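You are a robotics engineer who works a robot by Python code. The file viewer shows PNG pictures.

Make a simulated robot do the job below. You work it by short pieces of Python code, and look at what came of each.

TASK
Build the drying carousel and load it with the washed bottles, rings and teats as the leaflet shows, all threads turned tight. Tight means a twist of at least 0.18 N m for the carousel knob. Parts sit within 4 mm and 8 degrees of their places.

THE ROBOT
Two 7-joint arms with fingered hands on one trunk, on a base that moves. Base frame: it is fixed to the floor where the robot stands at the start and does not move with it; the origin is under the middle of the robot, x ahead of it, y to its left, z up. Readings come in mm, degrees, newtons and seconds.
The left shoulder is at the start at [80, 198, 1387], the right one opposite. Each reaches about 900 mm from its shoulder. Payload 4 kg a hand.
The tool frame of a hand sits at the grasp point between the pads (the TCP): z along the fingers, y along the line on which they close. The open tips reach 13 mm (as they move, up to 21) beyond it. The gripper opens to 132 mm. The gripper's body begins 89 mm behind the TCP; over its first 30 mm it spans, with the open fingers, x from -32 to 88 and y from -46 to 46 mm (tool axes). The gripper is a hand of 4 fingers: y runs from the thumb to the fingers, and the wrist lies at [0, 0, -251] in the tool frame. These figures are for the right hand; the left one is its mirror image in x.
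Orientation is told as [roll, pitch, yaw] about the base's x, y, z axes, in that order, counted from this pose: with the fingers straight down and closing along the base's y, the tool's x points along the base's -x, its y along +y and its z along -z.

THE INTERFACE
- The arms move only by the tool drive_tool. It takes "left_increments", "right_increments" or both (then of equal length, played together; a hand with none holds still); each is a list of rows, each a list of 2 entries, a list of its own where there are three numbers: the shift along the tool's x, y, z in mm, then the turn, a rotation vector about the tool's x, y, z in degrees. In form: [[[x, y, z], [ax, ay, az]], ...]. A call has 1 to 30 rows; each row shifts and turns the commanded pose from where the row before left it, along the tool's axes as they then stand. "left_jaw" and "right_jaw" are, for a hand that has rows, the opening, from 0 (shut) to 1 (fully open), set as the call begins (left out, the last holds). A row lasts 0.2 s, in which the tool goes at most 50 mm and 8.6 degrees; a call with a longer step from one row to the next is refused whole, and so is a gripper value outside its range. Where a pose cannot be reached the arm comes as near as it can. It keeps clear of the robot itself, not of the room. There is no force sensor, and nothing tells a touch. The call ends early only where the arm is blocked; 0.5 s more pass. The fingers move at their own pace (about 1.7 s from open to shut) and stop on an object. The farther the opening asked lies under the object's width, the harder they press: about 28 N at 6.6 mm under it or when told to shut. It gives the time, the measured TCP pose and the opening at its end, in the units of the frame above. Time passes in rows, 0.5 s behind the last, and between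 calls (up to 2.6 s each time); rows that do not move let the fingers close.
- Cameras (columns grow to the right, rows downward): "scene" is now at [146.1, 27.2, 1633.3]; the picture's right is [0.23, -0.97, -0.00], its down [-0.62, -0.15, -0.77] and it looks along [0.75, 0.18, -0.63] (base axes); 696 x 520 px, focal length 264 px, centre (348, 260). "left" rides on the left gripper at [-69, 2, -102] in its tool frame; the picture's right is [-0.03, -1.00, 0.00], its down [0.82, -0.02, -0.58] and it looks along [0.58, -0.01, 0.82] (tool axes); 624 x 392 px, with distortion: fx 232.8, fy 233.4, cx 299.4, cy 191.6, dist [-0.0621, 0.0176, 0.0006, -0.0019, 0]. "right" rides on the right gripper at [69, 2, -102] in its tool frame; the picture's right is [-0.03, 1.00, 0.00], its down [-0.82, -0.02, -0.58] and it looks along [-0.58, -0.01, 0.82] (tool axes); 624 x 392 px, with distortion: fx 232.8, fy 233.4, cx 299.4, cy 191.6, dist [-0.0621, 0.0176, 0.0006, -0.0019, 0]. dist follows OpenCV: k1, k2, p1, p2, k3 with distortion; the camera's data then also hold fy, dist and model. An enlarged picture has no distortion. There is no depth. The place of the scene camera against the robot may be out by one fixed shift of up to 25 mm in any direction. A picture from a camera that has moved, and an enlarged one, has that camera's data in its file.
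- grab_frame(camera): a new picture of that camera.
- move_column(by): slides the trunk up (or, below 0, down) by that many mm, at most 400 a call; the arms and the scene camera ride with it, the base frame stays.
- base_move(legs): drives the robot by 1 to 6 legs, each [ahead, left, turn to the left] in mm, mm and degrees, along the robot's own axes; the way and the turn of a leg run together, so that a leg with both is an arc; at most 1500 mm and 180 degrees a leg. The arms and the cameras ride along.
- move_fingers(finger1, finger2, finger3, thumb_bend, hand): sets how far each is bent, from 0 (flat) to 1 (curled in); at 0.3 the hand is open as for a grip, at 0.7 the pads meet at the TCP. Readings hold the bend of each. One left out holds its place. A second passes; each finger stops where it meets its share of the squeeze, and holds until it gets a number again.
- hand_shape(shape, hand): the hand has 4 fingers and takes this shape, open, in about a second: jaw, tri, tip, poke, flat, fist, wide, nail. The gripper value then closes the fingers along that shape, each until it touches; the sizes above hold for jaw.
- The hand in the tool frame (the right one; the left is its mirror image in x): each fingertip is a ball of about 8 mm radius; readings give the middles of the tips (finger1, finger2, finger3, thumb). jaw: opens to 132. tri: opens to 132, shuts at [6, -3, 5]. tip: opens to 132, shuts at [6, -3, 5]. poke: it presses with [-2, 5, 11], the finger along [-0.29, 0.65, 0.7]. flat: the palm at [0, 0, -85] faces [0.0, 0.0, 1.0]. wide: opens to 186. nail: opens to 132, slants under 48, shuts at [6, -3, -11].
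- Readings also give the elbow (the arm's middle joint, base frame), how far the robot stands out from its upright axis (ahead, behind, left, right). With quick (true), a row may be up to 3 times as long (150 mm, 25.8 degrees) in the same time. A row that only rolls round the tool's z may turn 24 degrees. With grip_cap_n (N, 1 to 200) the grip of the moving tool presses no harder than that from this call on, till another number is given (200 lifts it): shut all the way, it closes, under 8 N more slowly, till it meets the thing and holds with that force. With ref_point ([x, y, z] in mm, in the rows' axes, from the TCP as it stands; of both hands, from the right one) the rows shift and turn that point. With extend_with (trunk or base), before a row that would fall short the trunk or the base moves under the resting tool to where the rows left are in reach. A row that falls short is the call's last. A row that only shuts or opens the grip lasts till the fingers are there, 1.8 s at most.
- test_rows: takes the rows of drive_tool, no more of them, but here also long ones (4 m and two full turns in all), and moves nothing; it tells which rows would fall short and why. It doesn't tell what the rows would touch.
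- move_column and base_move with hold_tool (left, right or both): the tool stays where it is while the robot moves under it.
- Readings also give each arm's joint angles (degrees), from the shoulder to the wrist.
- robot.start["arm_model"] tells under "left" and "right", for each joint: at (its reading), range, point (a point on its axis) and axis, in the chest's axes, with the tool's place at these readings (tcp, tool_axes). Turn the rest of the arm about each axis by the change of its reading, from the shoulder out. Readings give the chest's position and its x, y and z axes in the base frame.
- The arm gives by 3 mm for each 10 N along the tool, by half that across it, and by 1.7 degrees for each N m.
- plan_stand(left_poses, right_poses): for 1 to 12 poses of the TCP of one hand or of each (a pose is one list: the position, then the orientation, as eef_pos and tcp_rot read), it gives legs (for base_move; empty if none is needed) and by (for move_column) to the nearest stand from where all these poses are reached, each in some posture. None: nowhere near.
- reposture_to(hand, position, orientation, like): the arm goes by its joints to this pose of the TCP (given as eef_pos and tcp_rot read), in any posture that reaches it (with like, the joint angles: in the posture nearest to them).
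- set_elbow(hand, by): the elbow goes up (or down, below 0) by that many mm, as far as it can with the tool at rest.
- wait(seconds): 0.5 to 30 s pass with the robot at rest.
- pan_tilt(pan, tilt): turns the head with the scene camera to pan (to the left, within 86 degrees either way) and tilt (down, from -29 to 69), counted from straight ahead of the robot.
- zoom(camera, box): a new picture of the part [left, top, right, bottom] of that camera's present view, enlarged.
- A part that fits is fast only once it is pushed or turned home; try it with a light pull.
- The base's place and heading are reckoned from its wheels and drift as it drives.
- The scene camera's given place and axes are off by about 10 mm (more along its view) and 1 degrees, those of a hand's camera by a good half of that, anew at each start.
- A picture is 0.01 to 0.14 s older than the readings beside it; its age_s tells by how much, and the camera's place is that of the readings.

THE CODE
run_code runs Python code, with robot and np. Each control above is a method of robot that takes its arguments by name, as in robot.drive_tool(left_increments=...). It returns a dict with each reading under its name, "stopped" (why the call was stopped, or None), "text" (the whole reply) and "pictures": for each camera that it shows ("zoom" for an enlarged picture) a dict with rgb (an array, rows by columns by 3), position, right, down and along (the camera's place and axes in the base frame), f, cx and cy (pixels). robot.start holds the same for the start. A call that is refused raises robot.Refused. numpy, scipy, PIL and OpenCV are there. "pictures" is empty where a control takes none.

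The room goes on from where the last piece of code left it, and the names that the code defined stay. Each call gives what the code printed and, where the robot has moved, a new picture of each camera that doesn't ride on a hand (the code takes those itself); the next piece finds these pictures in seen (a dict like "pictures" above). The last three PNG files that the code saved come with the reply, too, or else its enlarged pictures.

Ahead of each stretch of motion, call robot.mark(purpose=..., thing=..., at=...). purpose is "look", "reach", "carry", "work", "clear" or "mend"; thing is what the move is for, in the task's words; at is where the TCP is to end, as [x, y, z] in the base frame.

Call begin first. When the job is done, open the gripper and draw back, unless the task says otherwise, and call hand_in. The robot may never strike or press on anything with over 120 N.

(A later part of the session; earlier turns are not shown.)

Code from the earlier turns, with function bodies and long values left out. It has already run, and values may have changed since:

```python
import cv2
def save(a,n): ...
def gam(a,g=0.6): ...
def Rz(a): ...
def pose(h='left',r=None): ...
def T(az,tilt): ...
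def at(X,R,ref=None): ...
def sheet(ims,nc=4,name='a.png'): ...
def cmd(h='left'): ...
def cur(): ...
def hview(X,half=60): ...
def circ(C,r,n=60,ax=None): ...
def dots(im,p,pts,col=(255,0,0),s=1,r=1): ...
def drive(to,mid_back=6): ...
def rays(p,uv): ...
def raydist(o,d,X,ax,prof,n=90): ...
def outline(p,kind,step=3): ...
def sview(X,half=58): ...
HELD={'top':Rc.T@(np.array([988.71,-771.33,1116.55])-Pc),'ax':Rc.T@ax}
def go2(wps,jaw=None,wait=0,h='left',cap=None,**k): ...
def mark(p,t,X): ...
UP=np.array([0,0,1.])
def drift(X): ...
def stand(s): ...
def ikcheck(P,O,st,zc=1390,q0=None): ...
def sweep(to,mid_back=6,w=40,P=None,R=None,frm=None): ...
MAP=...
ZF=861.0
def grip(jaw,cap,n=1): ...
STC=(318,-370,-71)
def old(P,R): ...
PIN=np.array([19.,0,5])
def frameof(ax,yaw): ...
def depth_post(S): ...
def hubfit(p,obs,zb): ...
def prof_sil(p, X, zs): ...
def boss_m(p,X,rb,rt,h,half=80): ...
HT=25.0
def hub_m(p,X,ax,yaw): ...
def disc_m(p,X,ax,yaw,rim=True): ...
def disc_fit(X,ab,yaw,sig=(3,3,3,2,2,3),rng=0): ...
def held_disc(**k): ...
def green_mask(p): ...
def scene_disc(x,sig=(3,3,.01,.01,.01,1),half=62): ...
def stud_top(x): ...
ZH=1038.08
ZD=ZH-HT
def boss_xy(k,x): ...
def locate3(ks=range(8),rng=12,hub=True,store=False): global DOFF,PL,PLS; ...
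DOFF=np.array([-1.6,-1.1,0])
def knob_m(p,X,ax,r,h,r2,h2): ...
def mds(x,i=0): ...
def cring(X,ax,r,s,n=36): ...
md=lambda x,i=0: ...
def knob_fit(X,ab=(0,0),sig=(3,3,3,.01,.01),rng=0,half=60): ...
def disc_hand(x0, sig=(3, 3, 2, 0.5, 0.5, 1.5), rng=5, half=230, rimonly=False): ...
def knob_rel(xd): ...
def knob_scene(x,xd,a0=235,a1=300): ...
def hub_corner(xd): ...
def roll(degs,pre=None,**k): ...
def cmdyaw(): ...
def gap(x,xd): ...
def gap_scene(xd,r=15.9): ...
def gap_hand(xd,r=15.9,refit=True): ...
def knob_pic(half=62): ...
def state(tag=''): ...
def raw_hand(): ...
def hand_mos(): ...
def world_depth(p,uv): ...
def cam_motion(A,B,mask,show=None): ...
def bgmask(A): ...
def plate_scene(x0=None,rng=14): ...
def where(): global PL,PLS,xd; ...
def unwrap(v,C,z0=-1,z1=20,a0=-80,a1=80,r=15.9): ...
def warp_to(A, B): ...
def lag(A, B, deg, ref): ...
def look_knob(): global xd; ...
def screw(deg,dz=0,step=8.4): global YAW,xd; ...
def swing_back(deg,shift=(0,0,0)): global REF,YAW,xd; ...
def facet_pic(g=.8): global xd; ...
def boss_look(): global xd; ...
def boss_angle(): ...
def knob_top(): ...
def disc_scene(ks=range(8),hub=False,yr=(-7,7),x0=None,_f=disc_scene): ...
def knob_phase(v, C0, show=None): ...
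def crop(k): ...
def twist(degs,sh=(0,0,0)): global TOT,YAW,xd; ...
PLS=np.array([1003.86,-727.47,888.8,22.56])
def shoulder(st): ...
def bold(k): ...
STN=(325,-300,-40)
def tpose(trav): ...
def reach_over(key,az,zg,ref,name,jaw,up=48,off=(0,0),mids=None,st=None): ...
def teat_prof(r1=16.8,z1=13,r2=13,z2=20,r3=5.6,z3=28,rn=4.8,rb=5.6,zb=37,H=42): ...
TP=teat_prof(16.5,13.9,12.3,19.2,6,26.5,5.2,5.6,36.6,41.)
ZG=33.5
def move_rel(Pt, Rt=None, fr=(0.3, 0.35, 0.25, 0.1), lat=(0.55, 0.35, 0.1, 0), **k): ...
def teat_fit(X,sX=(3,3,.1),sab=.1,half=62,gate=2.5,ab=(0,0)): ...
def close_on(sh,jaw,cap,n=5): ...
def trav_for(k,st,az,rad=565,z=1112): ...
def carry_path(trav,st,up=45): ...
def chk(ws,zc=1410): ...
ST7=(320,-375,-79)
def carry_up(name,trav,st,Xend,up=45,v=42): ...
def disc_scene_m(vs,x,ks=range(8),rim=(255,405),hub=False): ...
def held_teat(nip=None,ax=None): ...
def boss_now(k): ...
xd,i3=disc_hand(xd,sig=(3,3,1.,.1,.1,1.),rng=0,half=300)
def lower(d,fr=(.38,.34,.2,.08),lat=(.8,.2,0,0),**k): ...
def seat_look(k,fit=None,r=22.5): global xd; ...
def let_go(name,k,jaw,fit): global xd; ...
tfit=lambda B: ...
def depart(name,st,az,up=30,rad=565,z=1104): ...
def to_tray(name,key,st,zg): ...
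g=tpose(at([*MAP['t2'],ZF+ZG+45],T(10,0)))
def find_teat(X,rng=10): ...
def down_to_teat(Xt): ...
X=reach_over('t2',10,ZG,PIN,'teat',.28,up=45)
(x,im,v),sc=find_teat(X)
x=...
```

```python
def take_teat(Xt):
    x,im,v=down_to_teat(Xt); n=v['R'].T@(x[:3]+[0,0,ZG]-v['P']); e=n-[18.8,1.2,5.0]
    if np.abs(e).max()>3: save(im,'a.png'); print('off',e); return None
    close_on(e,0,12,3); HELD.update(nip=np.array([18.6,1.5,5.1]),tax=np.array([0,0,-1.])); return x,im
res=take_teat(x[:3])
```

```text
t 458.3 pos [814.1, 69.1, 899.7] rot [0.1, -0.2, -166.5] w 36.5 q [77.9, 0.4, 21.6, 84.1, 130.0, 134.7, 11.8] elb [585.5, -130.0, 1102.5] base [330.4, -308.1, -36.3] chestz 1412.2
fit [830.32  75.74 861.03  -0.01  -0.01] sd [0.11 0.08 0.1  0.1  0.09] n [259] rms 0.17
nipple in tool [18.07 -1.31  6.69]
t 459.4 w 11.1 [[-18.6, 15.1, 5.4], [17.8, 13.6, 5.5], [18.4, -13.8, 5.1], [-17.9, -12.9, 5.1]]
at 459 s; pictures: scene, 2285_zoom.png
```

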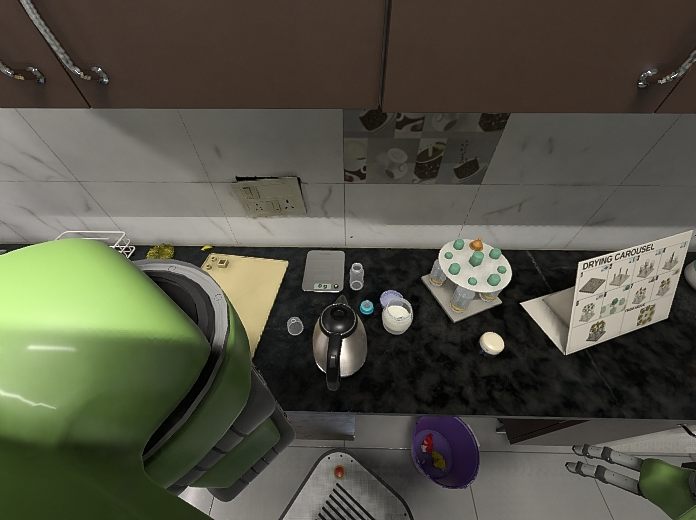

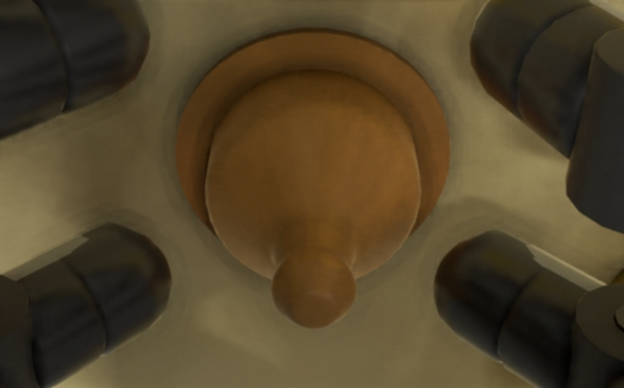

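```python
def to_carousel(name,k,st,az,zg,held,ok,ks,ref=None,z=1112):
    x,im=held()
    if not ok(): save(im,'a.png'); print('grip?'); return False
    tv=trav_for(k,st,az,z=z); ws=carry_path(tv,st); chk(ws); sw=sweep(stand(st),P=ws[-1][0],R=ws[-1][1],w=40); print('wall',min(s[3] for s in sw),'cab',min(s[5] for s in sw)); assert min(s[3] for s in sw)>35 and min(s[5] for s in sw)>25
    if not carry_up(name,tv,st,at(drift(bold(k))+[0,0,ZD+zg],tpose(tv)[1],ref)[0]): return False
    x,im=held()
    if not ok(): save(im,'a.png'); print('grip?'); return False
    drive(stand(st)); find_disc(ks); return True
def find_disc(ks):
    global xd
    im=locate3(ks=ks,rng=12,hub=False)
    xd,i3=disc_hand(np.r_[PLS[:2]+DOFF[:2],ZH,-.2,-.3,PLS[3]+.4],sig=(4,4,1.5,.15,.15,1.5),rng=4,half=230); sheet([gam(im,.8),i3],2)
teat_ok=lambda: np.abs(HELD['nip']-[18.6,1.2,5.1]).max()<2.5 and abs(HELD['tax'][2])>np.cos(np.radians(9))
to_carousel('teat',5,STC,-50,ZG,held_teat,teat_ok,(2,3,4))
```

```text
fit [831.1   75.75 859.52   0.11   0.65] sd [0.34 0.13 0.53 0.62 0.43] n [123] rms 0.1
nipple in tool [19.76  0.2   5.64]
base in tool [19.54  0.48 39.14] tilt [0.11 0.65]
kettle [114, 114, 110, 94, 78, 64, 57, 54, 55, 67, 84, 98, 106] ik 0.0 q6 164.0 end q [23.0, 39.0, 33.0, 44.0, 112.0, 157.0, 20.0] elbow z 1261.0
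wall 112 cab 44
rows 16 err [ 0.41 -2.41 -0.3 ] [ 0.07 -0.12 -0.1 ]
t 463.8 pos [1061.5, -331.8, 1111.7] rot [-0.1, 0.1, 164.6] w 0.1 q [22.4, 38.4, 28.7, 50.0, 110.3, 159.0, 18.8] elb [776.1, -261.8, 1259.6] base [330.4, -308.1, -36.3] chestz 1421.8
[[-18.2, 6.2, 3.9], [18.0, 11.5, 6.6], [18.3, -10.4, 6.5], [-18.5, -5.9, 5.9]]
fit [1080.39 -336.29 1072.67   -1.61   -1.16] sd [0.77 0.3  0.86 0.69 0.36] n [86] rms 0.14
nipple in tool [18.93  1.11  5.67]
base in tool [19.58  0.29 39.15] tilt [-1.61 -1.16]
[[19.5, -30.3, -15.58], [33.0, -13.6, -15.58]] took 2.8000000000000114
t 466.6 pos [940.5, -777.4, 1111.5] rot [-0.3, 0.1, 133.3] w 0.1 q [22.4, 38.3, 28.8, 49.9, 110.2, 159.1, 18.7] elb [735.2, -571.3, 1257.8] base [331.6, -378.9, -67.8] chestz 1421.7
curves [1000.31 -731.94   22.3 ] sd [0.18 0.26 0.21] n 102 med 0.45
coarse [-1. -1.  0.] 2.6 PLS [1002.01 -731.03  888.8    22.4 ]
curves [1002.19 -731.47 1037.47   -0.14   -0.28   22.78] sd [0.27 0.18 0.4  0.13 0.14 0.13] n 119 med 0.63
at 467 s; pictures: scene, a.png
```

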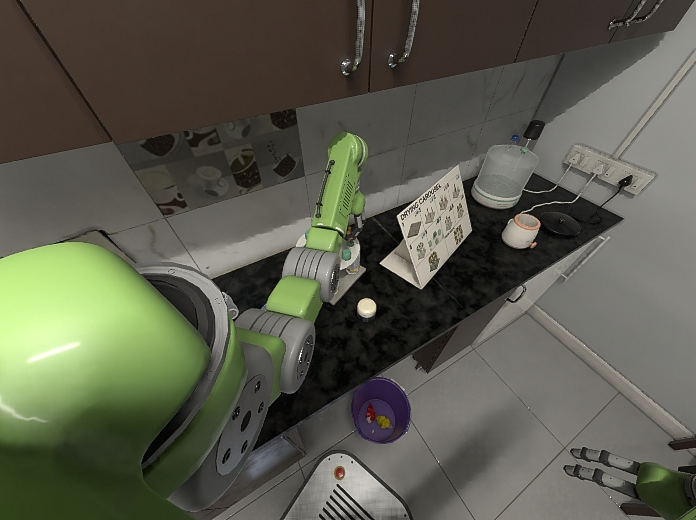

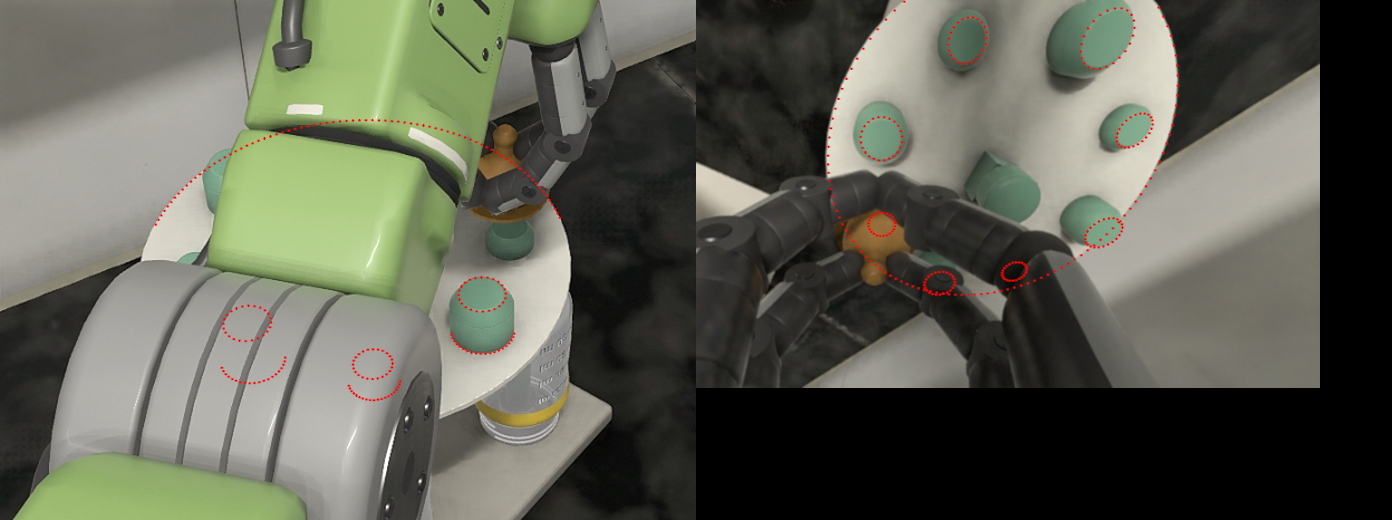

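```python
def hover_part(k,held,h,Rt=None):
    global xd
    x,im=held(); B=boss_now(k); P,R=cur(); Rt=R if Rt is None else Rt; tg=B+[0,0,h]-Rt@HELD['base']; print(B,tg-P)
    go2([(cmd()+tg-P,Rt)],v=30,start=.5,end=.2)
    x,im=held(); xd,i3=disc_hand(xd,sig=(3,3,1.,.1,.1,1.),rng=0,half=300); B=boss_now(k); print('part - boss',x[:3]-B); sheet([im,i3],2,'b.png'); return x,B
def put_teat(k):
    x,B=hover_part(k,held_teat,19); d=B-x[:3]
    if np.abs(d[:2]).max()>3: return False
    lower(d+[0,0,-.6]); x,B=seat_look(k); return x[2]-B[2]<2.5 and np.linalg.norm((x[:3]-B)[:2])<2.5
ok=put_teat(5); print(ok)
if ok: x=let_go('teat',5,.27,tfit)
```

```text
fit [ 953.6  -791.91 1072.93   -2.43   -0.08] sd [0.53 0.62 0.83 0.59 0.51] n [89] rms 0.11
nipple in tool [18.9   1.17  5.34]
base in tool [19.79  0.15 38.82] tilt [-2.43 -0.08]
[ 971.5  -806.   1013.08] [ 17.69 -14.08 -40.74]
rows 4 err [ 0.62 -0.12 -2.36] [-0.34  0.05  0.11]
t 468.6 pos [959.0, -791.7, 1069.1] rot [0.2, 0.3, 133.3] w 0.1 q [22.8, 47.0, 11.3, 52.1, 124.7, 142.1, 32.6] elb [742.5, -577.0, 1248.5] base [331.6, -378.8, -67.8] chestz 1422.7
fit [ 972.86 -806.51 1031.81   -3.38    0.91] sd [0.46 0.57 0.77 0.53 0.52] n [85] rms 0.09
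nipple in tool [19.65  1.19  6.24]
base in tool [21.21 -0.03 39.68] tilt [-3.38  0.91]
curves [1002.27 -731.39 1038.7    -0.15   -0.29   22.96] sd [0.33 0.2  0.34 0.1  0.1  0.15] n 85 med 0.48
part - boss [ 1.11 -0.52 18.73]
t 469.7 pos [957.6, -791.2, 1052.7] rot [0.2, 0.4, 133.3] w 0.1 q [22.7, 47.3, 8.6, 53.6, 126.3, 139.9, 34.4] elb [744.2, -576.8, 1237.1] base [331.6, -378.8, -67.8] chestz 1415.9
fit [ 972.01 -806.11 1013.24   -4.42    1.84] sd [0.54 0.65 0.83 0.59 0.56] n [82] rms 0.14
nipple in tool [18.64  1.14  5.54]
base in tool [20.94 -0.11 38.94] tilt [-4.42  1.84]
curves [1002.65 -731.7  1038.21   -0.12   -0.29   23.34] sd [0.4  0.29 0.36 0.1  0.09 0.19] n 82 med 0.47
part - boss [-0.44  0.32  0.16] cmd-meas [-0.69 -0.35 -0.24]
True
grip 470.7 35.3 [[-19.0, 25.3, 4.9], [18.1, 26.3, 5.9], [18.4, -26.0, 4.9], [-17.6, -25.2, 4.3]]
fit [ 972.08 -807.17 1011.89   -0.38    0.22] sd [0.17 0.17 0.37 0.42 0.42] n [245] rms 0.07
nipple in tool [21.57 -0.71  5.59]
curves [1002.96 -732.72 1037.92   -0.1    -0.28   23.36] sd [0.33 0.25 0.33 0.1  0.09 0.16] n 85 med 0.52
part - boss [-0.7   0.28 -1.19] disc z 1012.923679625173 tilt [-0.38  0.22]
at 471 s; pictures: scene, b.png, a.png
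```

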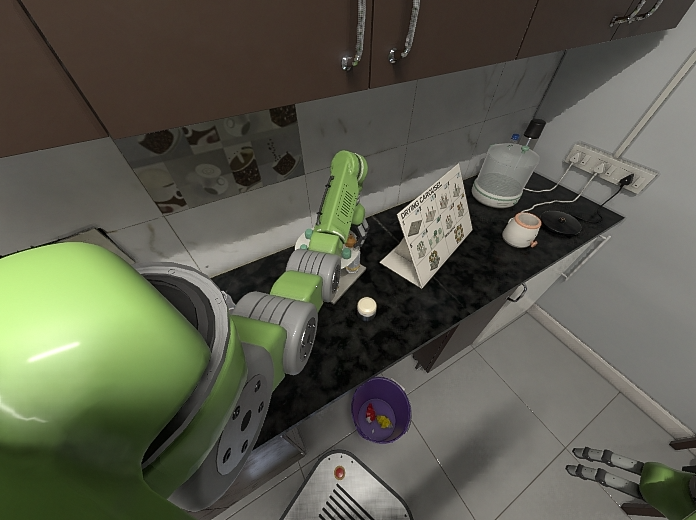

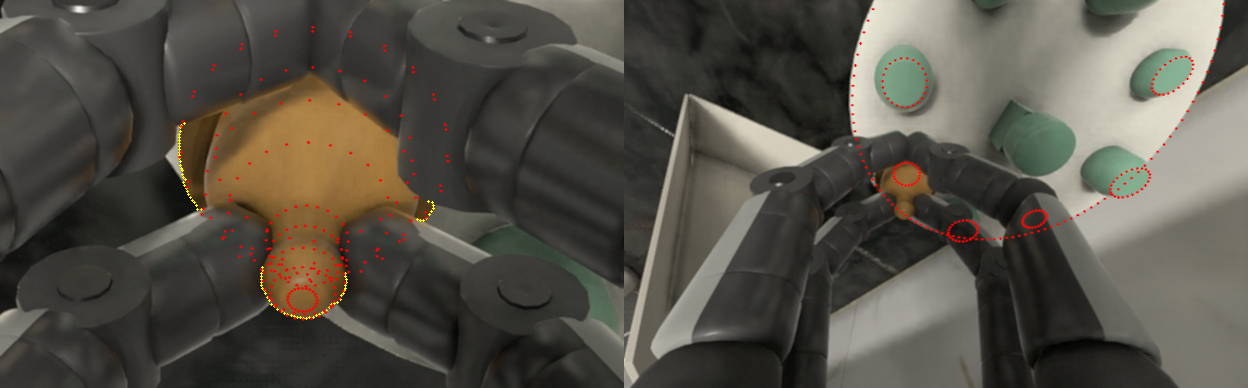

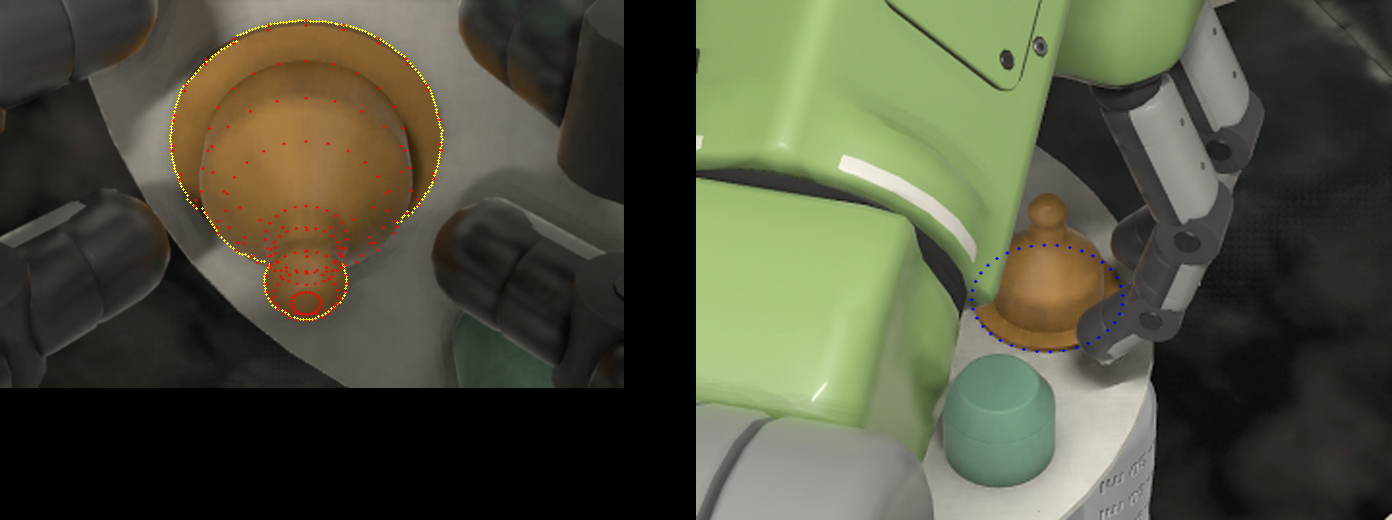

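```python
for key,az,st in (('t1',20,STN),('t4',15,(328,-250,-40)),('t4',15,(328,-270,-36))):
    print(key,st,ikcheck(*at([*MAP[key],ZF+ZG],T(az,0)),st,1415,[78,0,22,84,130,135,12]))
depart('teat',STC,-45); to_tray('teat','t1',STN,ZG)
g=tpose(at([*MAP['t1'],ZF+ZG+45],T(20,0))); chk([(g[0]+[25,-55,38],g[1]),g])
```

```text
t1 (325, -300, -40) (array([ 90.,  30.,   9.,  56., 141., 117.,  21.]), np.float64(0.0), array([ 651.,  -34., 1161.]))
t4 (328, -250, -40) (array([ 75.,  48.,  -1.,  38., 148., 102.,  38.]), np.float64(0.0), array([ 737.,    8., 1215.]))
t4 (328, -270, -36) (array([ 71.,  55.,  -5.,  31., 151.,  96.,  40.]), np.float64(0.1), array([ 742.,   11., 1237.]))
rows 4 err [0.08 0.76 1.  ] [ 0.  0. -0.]
t 472.0 pos [941.9, -775.1, 1105.0] rot [0.0, 0.0, 138.6] w 36.0 q [22.7, 40.2, 25.4, 52.4, 106.6, 163.2, 20.0] elb [738.3, -568.2, 1245.8] base [331.6, -378.8, -67.8] chestz 1411.8
wall 118 cab 41
[[-33.3, 11.1, 15.7], [-20.5, 28.1, 15.7]] took 2.6999999999999886
t 474.7 pos [1058.9, -334.7, 1103.6] rot [0.2, -0.2, 169.6] w 36.0 q [22.7, 40.3, 25.3, 52.2, 106.6, 163.2, 20.0] elb [779.7, -262.5, 1247.4] base [323.8, -307.9, -36.6] chestz 1411.9
kettle [93, 84, 72, 63, 63, 71, 83, 99, 118, 141, 161, 175, 182] ik 0.0 q6 164.0 end q [89.0, 24.0, 24.0, 53.0, 135.0, 126.0, 16.0] elbow z 1172.0
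at 475 s; pictures: scene
```

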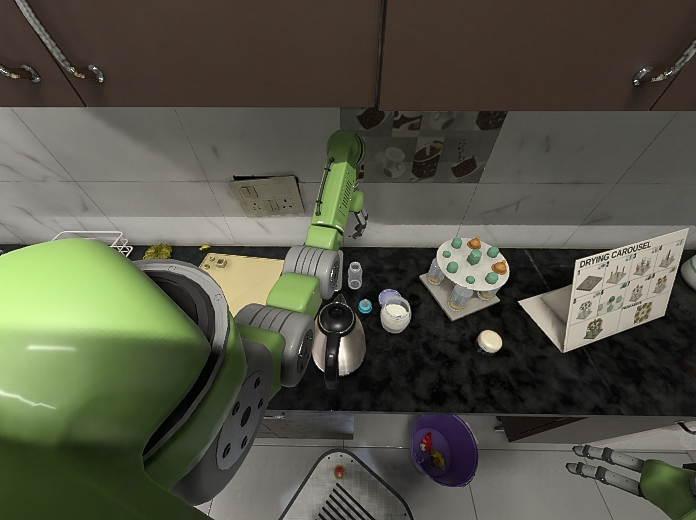

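```python
def fetch_teat(key,az):
    X=reach_over(key,az,ZG,PIN,'teat',.28,up=45)
    if X is None: return None
    (x,im,v),sc=find_teat(X); uv=outline(v,'orange'); e=np.abs(raydist(v['position'],rays(v,uv),x[:3],UP,TP)); n=(e<.4).sum(); print('inliers',n); save(im,'b.png')
    if n<140: return None
    return take_teat(x[:3])
res=fetch_teat('t1',20)
if res: save(res[1],'a.png')
```

```text
rows 17 err [0.97 0.72 3.7 ] [ 0.18  0.08 -0.2 ]
t 479.3 pos [824.7, 221.1, 948.2] rot [-0.2, 0.0, -156.6] w 36.8 q [89.7, 23.7, 24.3, 52.3, 136.2, 124.6, 16.6] elb [643.6, -27.1, 1180.8] base [323.8, -308.0, -36.6] chestz 1422.4
coarse (np.float64(0.748559475218032), 2, -2)
fit [843.69 226.   860.98  -0.01   0.  ] sd [0.11 0.08 0.1  0.1  0.1 ] n [211] rms 0.06
nipple in tool [19.27  3.95 53.48]
inliers 195
t 480.5 pos [826.5, 217.8, 897.7] rot [-0.2, -0.1, -156.6] w 36.8 q [89.1, 26.2, 16.8, 50.9, 141.7, 115.0, 22.7] elb [639.6, -29.1, 1166.3] base [323.8, -308.0, -36.6] chestz 1414.4
fit [844.48 227.   861.    -0.03   0.  ] sd [0.11 0.08 0.1  0.09 0.09] n [245] rms 0.1
nipple in tool [19.13 -1.27  3.18]
t 481.6 w 10.8 [[-18.1, 14.5, 4.7], [18.2, 12.1, 5.9], [18.2, -14.3, 5.0], [-17.6, -12.5, 4.9]]
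at 482 s; pictures: scene, b.png, a.png
```

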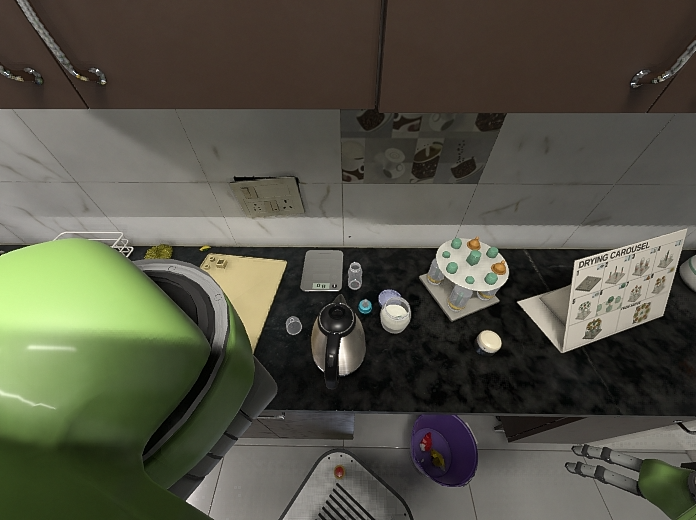

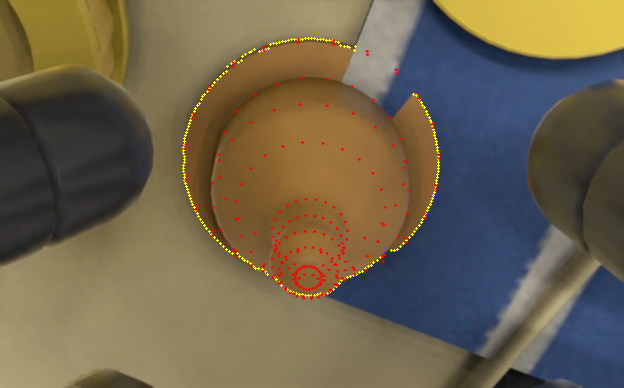

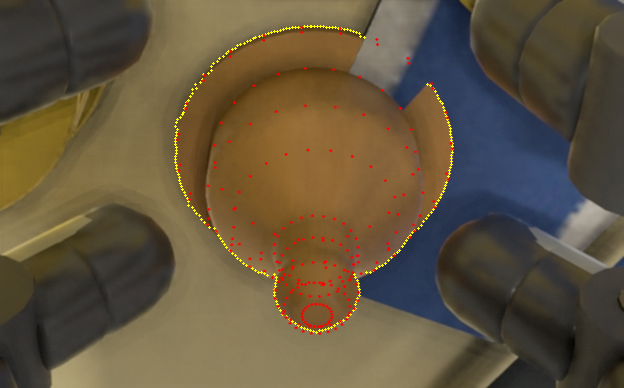

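```python
ST1=(320,-350,-62)
to_carousel('teat',1,ST1,-35,ZG,held_teat,teat_ok,(3,4,6))
```

```text
fit [843.1  226.82 859.21   1.73   0.07] sd [0.4  0.25 0.61 0.89 0.56] n [85] rms 0.2
nipple in tool [20.03  0.49  5.99]
base in tool [19.13  0.26 39.48] tilt [1.73 0.07]
kettle [178, 180, 165, 136, 114, 95, 81, 70, 66, 73, 87, 101, 108] ik 0.0 q6 161.0 end q [25.0, 38.0, 35.0, 43.0, 113.0, 156.0, 25.0] elbow z 1263.0
wall 116 cab 44
rows 19 err [ 2.66 -0.57  2.3 ] [ 0.05 -0.31  0.3 ]
t 486.2 pos [1061.3, -315.2, 1114.3] rot [-0.1, 0.3, 170.7] w 2.6 q [24.6, 36.5, 34.4, 45.6, 112.1, 156.9, 25.0] elb [771.9, -254.8, 1260.9] base [323.8, -308.0, -36.6] chestz 1417.7
[[-17.8, 6.5, 4.2], [18.5, 8.9, 4.1], [18.0, -11.2, 4.2], [-18.3, -5.3, 4.5]]
fit [1079.84 -317.85 1074.9    -0.37    2.19] sd [1.23 0.9  0.97 1.68 2.13] n [20] rms 0.21
nipple in tool [19.35 -1.05  6.06]
base in tool [19.64  0.18 39.54] tilt [-0.37  2.19]
[[14.5, -22.3, -10.9], [25.7, -9.5, -10.9]] took 2.6000000000000227
t 488.8 pos [1009.6, -642.4, 1114.3] rot [-0.1, 0.1, 148.8] w 2.6 q [24.7, 36.5, 34.6, 45.3, 112.0, 157.2, 24.6] elb [768.3, -473.5, 1261.4] base [332.9, -360.8, -58.7] chestz 1418.6
curves [ 999.61 -731.57   22.37] sd [0.13 0.12 0.11] n 188 med 0.45
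coarse [0. 0. 0.] 4.56 PLS [1001.3  -730.66  888.8    22.46]
curves [1002.03 -730.34 1038.23   -0.16   -0.31   23.17] sd [0.19 0.24 0.42 0.14 0.13 0.18] n 119 med 0.49
at 490 s; pictures: scene, a.png
```

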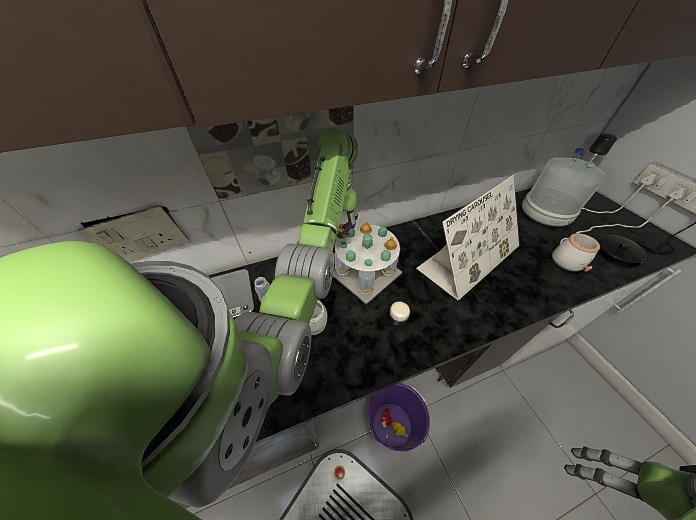

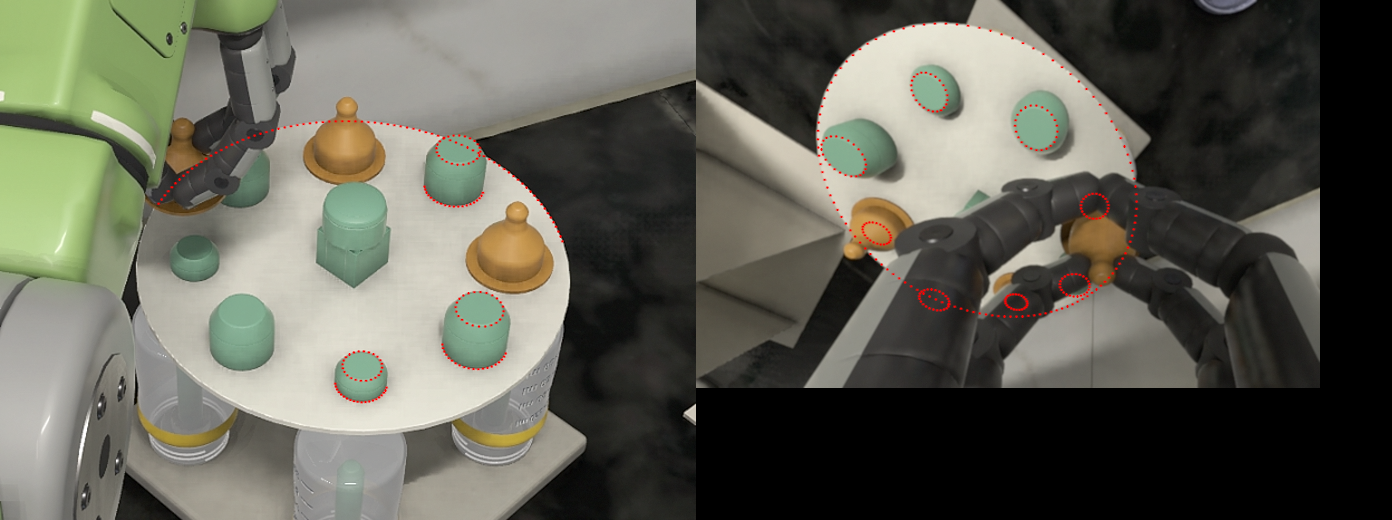

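```python
COV={5,7}
def disc_m(p,X,ax,yaw,rim=True):
    F=frameof(ax,yaw); o=[]; t=np.radians(np.arange(0,360,15.))[:,None]
    cc=lambda C,r,t=t:(C+r*(np.cos(t)*F[:,0]+np.sin(t)*F[:,1]),-np.sin(t)*F[:,0]+np.cos(t)*F[:,1],0)
    for k in range(8):
        if k in COV: continue
        C=X+F@(Rz(45*k)@[80.6,0,0])-ax*HT; o.append(cc(C+ax*25.8,11.45) if k%2==0 else cc(C+ax*11.9,9.47))
    if rim: o.append(cc(X-ax*HT,110.4,np.radians(np.arange(0,360,3.))[:,None]))
    return o
COV.add(1); x,B=hover_part(1,held_teat,19)
vs=sview(B+[0,0,20],30); i2=gam(vs['rgb'],.8).copy(); dots(i2,vs,circ(x[:3]+np.r_[PLS[:2]+DOFF[:2]-xd[:2],0],22.5,36)); dots(i2,vs,circ(boss_xy(1,PLS[[0,1,3]]+DOFF)+[0,0,ZD],12.6,36),(0,0,255)); save(i2,'a.png')
```

```text
fit [1026.02 -650.2  1075.23    1.11    4.58] sd [0.87 0.82 0.94 0.95 1.24] n [53] rms 0.16
nipple in tool [19.35 -1.83  6.01]
base in tool [20.13  0.83 39.39] tilt [1.11 4.58]
[1032.35 -655.66 1013.08] [  6.11  -3.8  -43.  ]
rows 4 err [-0.74  1.14 -2.85] [-0.01  0.1  -0.03]
t 490.9 pos [1014.9, -643.0, 1068.3] rot [0.0, 0.0, 148.8] w 2.6 q [24.8, 38.8, 22.7, 50.9, 120.7, 146.9, 33.3] elb [765.7, -478.2, 1237.7] base [332.9, -360.5, -58.7] chestz 1418.8
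fit [1030.54 -652.41 1029.7     1.62    1.19] sd [0.79 0.47 0.91 0.81 0.47] n [75] rms 0.21
nipple in tool [19.33 -1.96  6.35]
base in tool [18.87 -0.83 39.83] tilt [1.62 1.19]
curves [1001.91 -731.83 1038.69   -0.13   -0.29   23.26] sd [0.19 0.23 0.33 0.09 0.09 0.18] n 110 med 0.46
part - boss [-1.61  4.71 16.62]
at 491 s; pictures: scene, b.png, a.png
```

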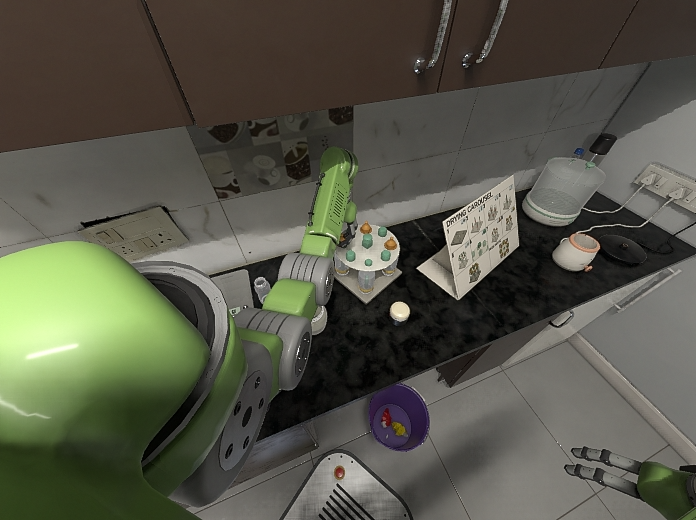

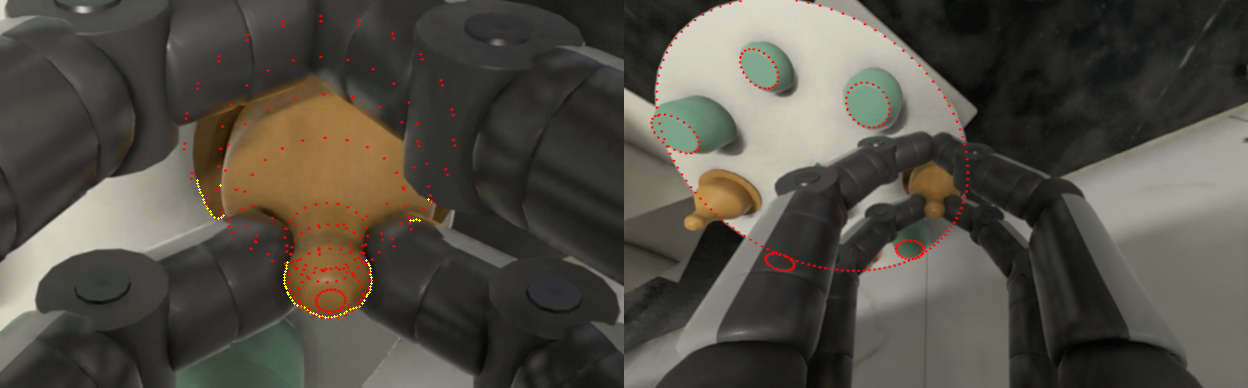

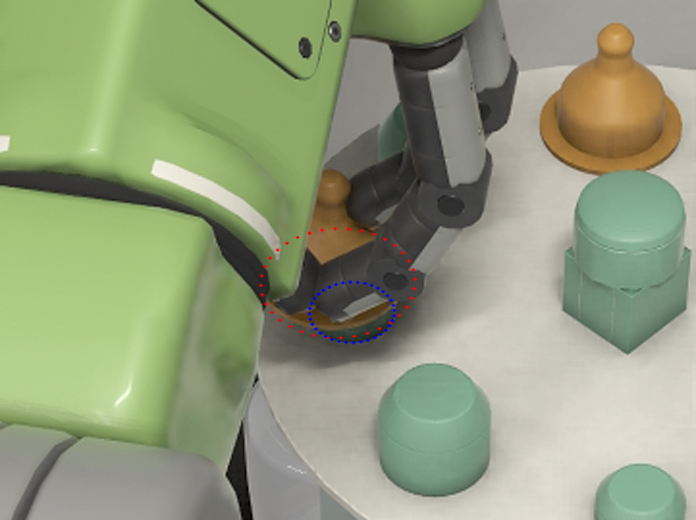

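```python
def score(rgb,kind):
    a=cv2.GaussianBlur(rgb.astype(np.float32),(0,0),1.0); R_,G_,B_=a[...,0],a[...,1],a[...,2]; S=a.sum(-1)+25
    if kind=='green': return (G_-R_)/S-0.045
    if kind=='orange': return np.maximum((R_-G_)/S-0.085,np.minimum((R_-B_)/S-0.2,(R_-G_)/S-0.06))
    if kind=='yellow': return (G_-B_)/S-0.2
x,im=held_teat(); save(im,'b.png'); print(x[:3]-B)
d=np.array([-.2,-4.3,-17.4]); lower(d,fr=(.12,.33,.33,.16,.06),lat=(.85,.15,0,0,0)); x,B=seat_look(1)
```

```text
fit [1033.05 -652.65 1028.87   -1.28    0.97] sd [0.67 0.47 0.84 0.59 0.45] n [99] rms 0.21
nipple in tool [20.22 -2.06  7.18]
base in tool [21.14 -1.92 40.67] tilt [-1.28  0.97]
[ 0.89  4.47 15.79]
t 492.0 pos [1016.4, -649.5, 1053.5] rot [0.0, 0.1, 148.8] w 2.6 q [24.3, 40.1, 18.7, 51.4, 124.3, 142.2, 37.4] elb [767.5, -479.0, 1233.2] base [332.9, -360.5, -58.7] chestz 1418.8
fit [1034.95 -658.52 1012.67   -2.69    1.4 ] sd [0.61 0.44 0.79 0.62 0.45] n [91] rms 0.14
nipple in tool [20.23 -2.    7.1 ]
base in tool [21.96 -2.06 40.56] tilt [-2.69  1.4 ]
curves [1002.84 -731.49 1038.84   -0.11   -0.28   23.02] sd [0.19 0.26 0.36 0.1  0.09 0.18] n 90 med 0.5
part - boss [ 1.66 -1.66 -0.41] cmd-meas [-0.18  0.63  0.8 ]
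at 492 s; pictures: scene, b.png, a.png
```

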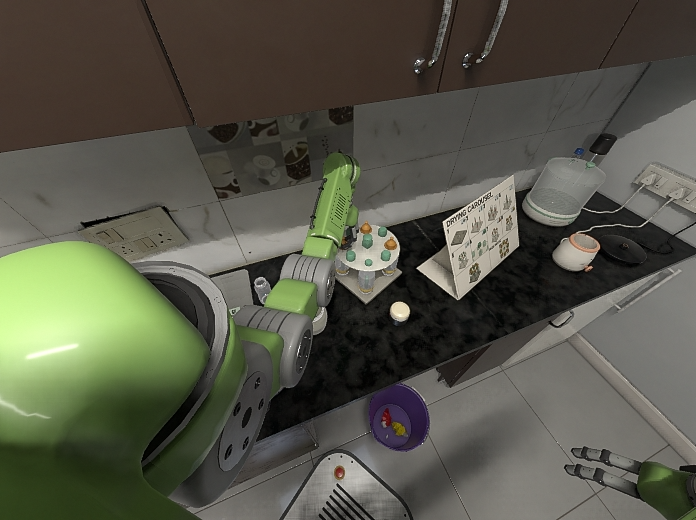

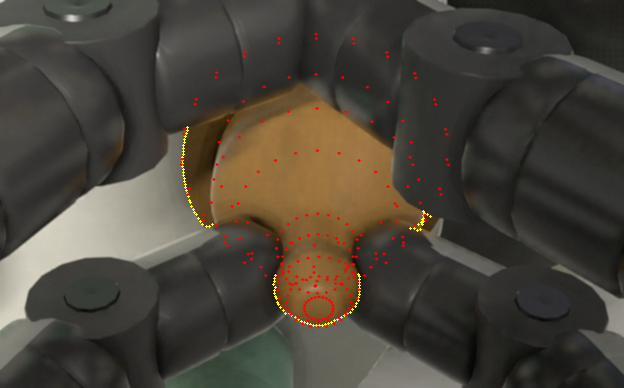

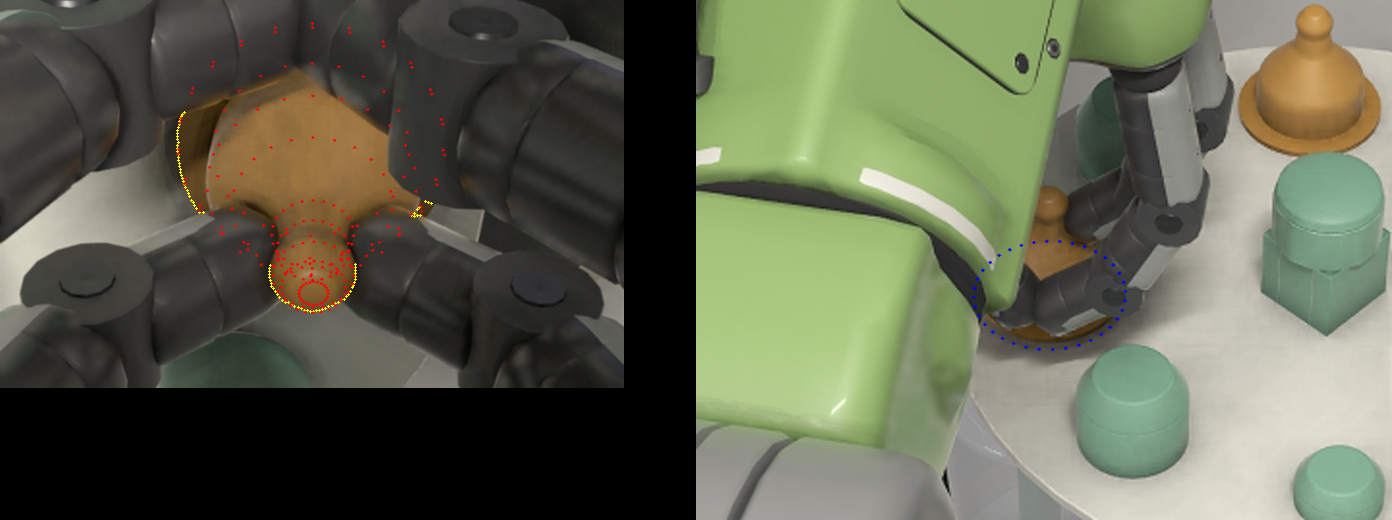

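```python
x=let_go('teat',1,.27,tfit)
```

```text
grip 493.0 36.8 [[-18.2, 24.9, 5.2], [17.0, 25.6, 4.9], [17.1, -26.5, 4.8], [-17.7, -26.0, 5.6]]
fit [1032.87 -657.65 1011.97   -0.36   -0.06] sd [0.19 0.12 0.32 0.42 0.3 ] n [242] rms 0.05
nipple in tool [19.74 -1.62  7.76]
curves [1002.75 -731.41 1038.96   -0.1    -0.28   23.04] sd [0.19 0.26 0.31 0.09 0.09 0.19] n 90 med 0.48
part - boss [-0.32 -0.88 -1.11] disc z 1013.9551871759463 tilt [-0.36 -0.06]
at 493 s; pictures: scene, a.png
```

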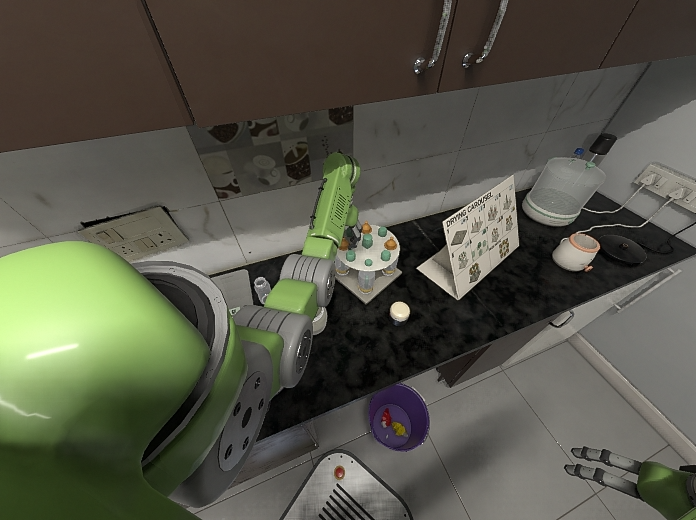

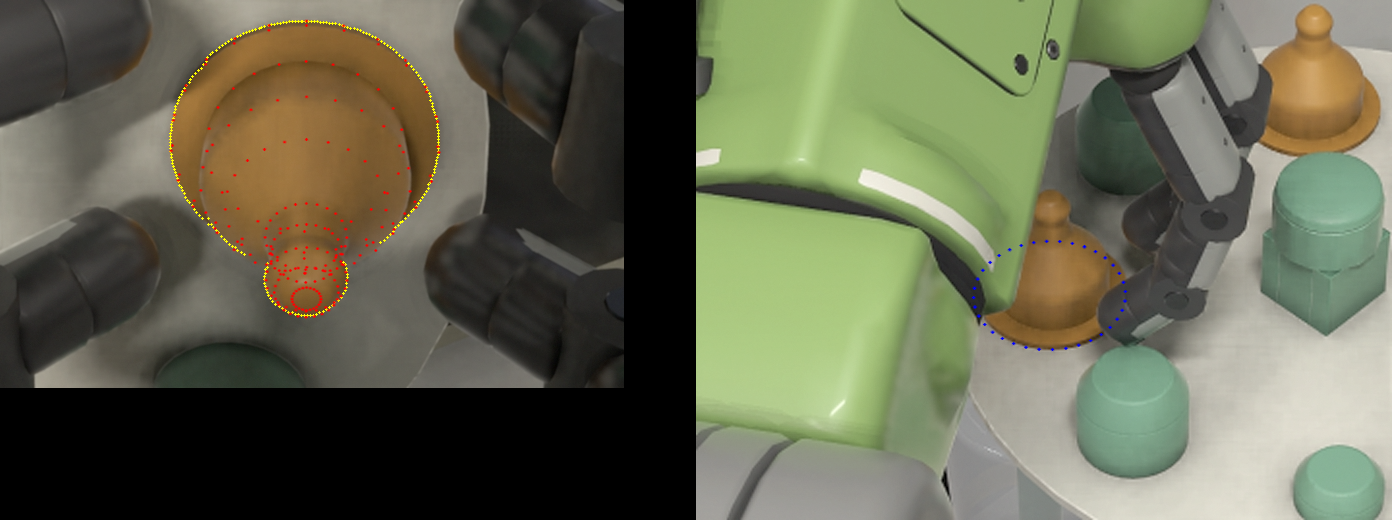

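```python
ST4=(328,-250,-40)
depart('teat',ST1,-30); to_tray('teat','t4',ST4,ZG)
g=tpose(at([*MAP['t4'],ZF+ZG+50],T(15,0))); chk([(g[0]+[10,-58,38],g[1]),g])
X=reach_over('t4',15,ZG,PIN,'teat',.28,up=50)
if X is not None:
    (x,im,v),sc=find_teat(X,16); sheet([im,gam(robot.grab_frame(camera='left')['pictures']['left']['rgb'],.8)],2)
```

```text
rows 4 err [-0.43  0.33 -1.  ] [-0.09 -0.18  0.34]
t 494.2 pos [1004.4, -641.4, 1103.0] rot [0.0, 0.2, 154.0] w 36.9 q [24.4, 35.7, 31.1, 49.8, 111.8, 157.4, 29.9] elb [761.0, -478.1, 1250.8] base [332.9, -360.5, -58.7] chestz 1422.3
wall 121 cab 39
[[-45.1, 23.3, 11.18], [-30.8, 39.7, 11.18]] took 2.5
t 496.7 pos [1054.5, -256.6, 1103.5] rot [0.3, 0.2, 176.3] w 36.9 q [24.4, 36.0, 31.0, 49.6, 111.9, 157.4, 29.9] elb [771.3, -200.8, 1253.0] base [326.7, -262.1, -36.4] chestz 1420.8
kettle [94, 89, 84, 83, 87, 96, 109, 125, 145, 167, 187, 201, 209] ik 0.0 q6 160.0 end q [75.0, 43.0, 9.0, 43.0, 141.0, 116.0, 31.0] elbow z 1212.0
rows 14 err [-1.   -0.97 -0.7 ] [0.28 0.1  0.24]
t 500.6 pos [954.9, 209.7, 948.8] rot [-0.3, 0.0, -161.1] w 37.3 q [74.7, 42.1, 7.1, 45.2, 141.4, 115.5, 31.9] elb [714.4, 16.5, 1212.5] base [326.6, -262.6, -36.4] chestz 1421.9
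coarse (np.float64(0.5864321002924354), 12, 2)
fit [984.97 218.25 860.98  -0.02   0.  ] sd [0.11 0.08 0.1  0.1  0.1 ] n [227] rms 0.05
nipple in tool [31.44  2.7  54.38]
at 501 s; pictures: scene, a.png
```

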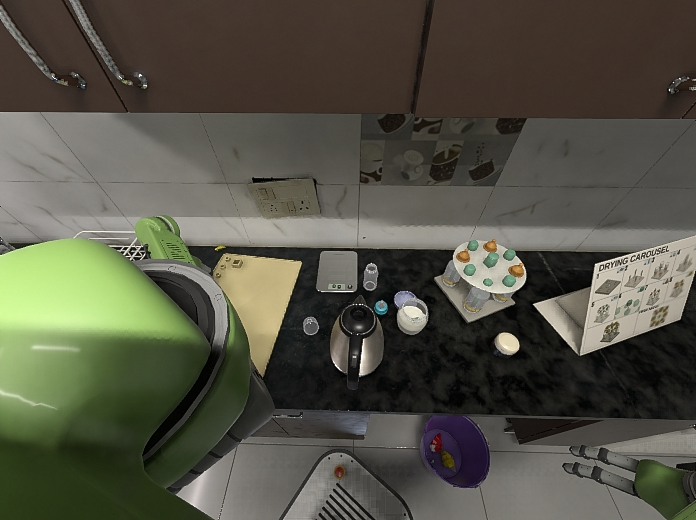

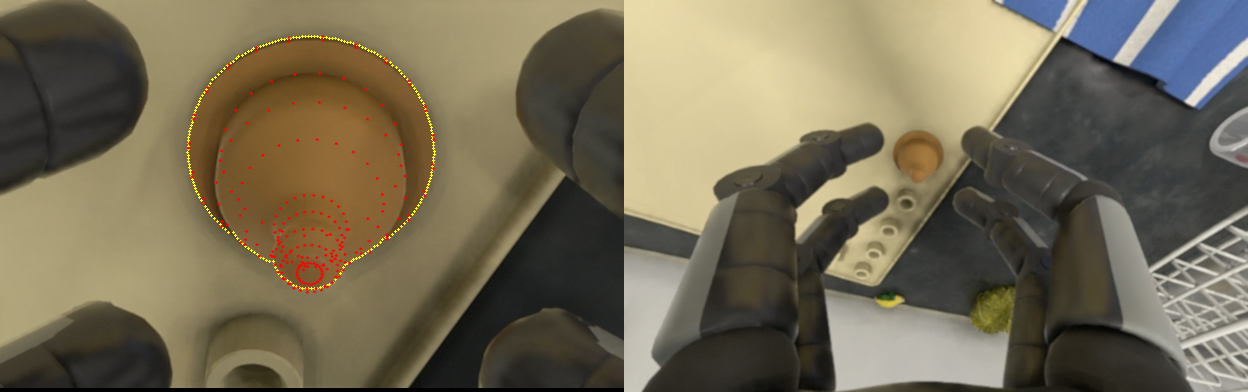

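```python
res=take_teat(x[:3])
if res: save(res[1],'a.png')
```

```text
t 501.8 pos [968.6, 213.6, 902.4] rot [-0.3, 0.0, -161.1] w 37.3 q [74.1, 53.4, -3.8, 32.8, 149.5, 98.8, 40.7] elb [730.8, 29.9, 1230.4] base [326.6, -262.6, -36.4] chestz 1412.7
fit [984.4  216.55 860.94  -0.03   0.01] sd [0.11 0.08 0.1  0.1  0.09] n [259] rms 0.07
nipple in tool [17.1   1.05  7.33]
t 502.9 w 15.2 [[-18.2, 18.0, 4.9], [18.1, 14.0, 4.8], [17.9, -13.6, 4.6], [-17.8, -15.0, 5.3]]
at 503 s; pictures: scene, a.png
```

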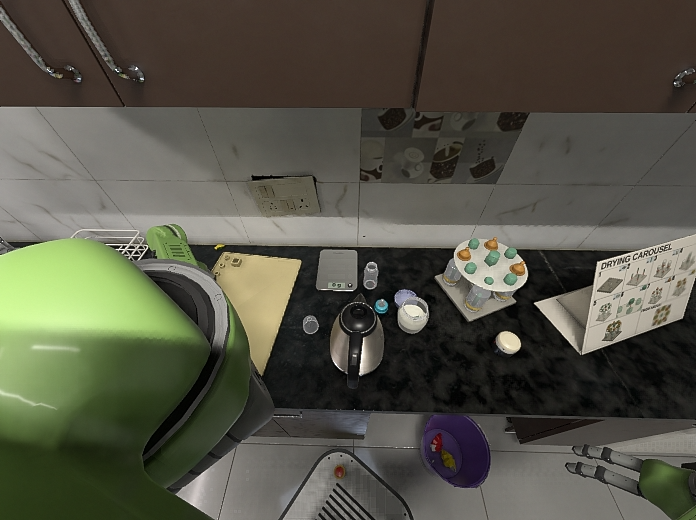

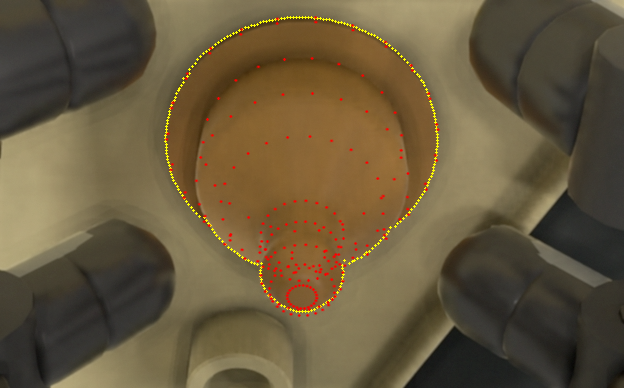

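```python
ST3=(320,-350,-66)
to_carousel('teat',3,ST3,-40,ZG,held_teat,teat_ok,(0,2,4,6))
```

```text
fit [983.51 217.9  860.59  -0.87  -0.15] sd [0.34 0.14 0.48 0.54 0.37] n [139] rms 0.09
nipple in tool [18.15  0.37  5.67]
base in tool [18.68  0.6  39.16] tilt [-0.87 -0.15]
kettle [223, 216, 196, 159, 132, 110, 93, 81, 76, 77, 84, 92, 96] ik 0.0 q6 164.0 end q [20.0, 27.0, 47.0, 43.0, 106.0, 164.0, 22.0] elbow z 1252.0
wall 154 cab 44
rows 17 err [-2.4   2.72  0.2 ] [-0.13 -0.18 -0.2 ]
t 507.9 pos [1017.9, -303.8, 1112.2] rot [0.1, 0.2, 169.4] w 0.0 q [19.0, 25.9, 45.8, 47.0, 105.4, 164.4, 21.9] elb [737.6, -219.9, 1251.6] base [326.6, -262.6, -36.4] chestz 1421.3
[[-17.3, 5.6, 4.8], [17.9, 10.2, 5.4], [18.0, -9.8, 4.7], [-18.1, -3.6, 4.9]]
fit [1035.07 -309.53 1074.36    0.38   -2.59] sd [0.87 0.44 0.89 0.83 0.73] n [68] rms 0.18
nipple in tool [19.19  0.92  6.1 ]
base in tool [18.54 -0.53 39.56] tilt [ 0.38 -2.59]
[[29.0, -40.2, -12.97], [44.1, -22.7, -12.97]] took 2.6000000000000227
t 510.5 pos [925.6, -701.5, 1114.4] rot [-0.1, 0.4, 143.3] w 0.0 q [19.0, 25.3, 46.7, 46.7, 105.0, 164.7, 21.5] elb [714.5, -500.1, 1251.7] base [325.2, -356.6, -62.0] chestz 1421.7
curves [ 998.68 -732.46   22.19] sd [0.21 0.16 0.17] n 110 med 0.44
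coarse [-1.  0.  0.] 2.44 PLS [1000.38 -731.55  888.8    22.29]
curves [1001.69 -732.36 1037.11   -0.17   -0.32   22.95] sd [0.3  0.35 0.56 0.14 0.14 0.29] n 69 med 0.47
at 512 s; pictures: scene, a.png
```

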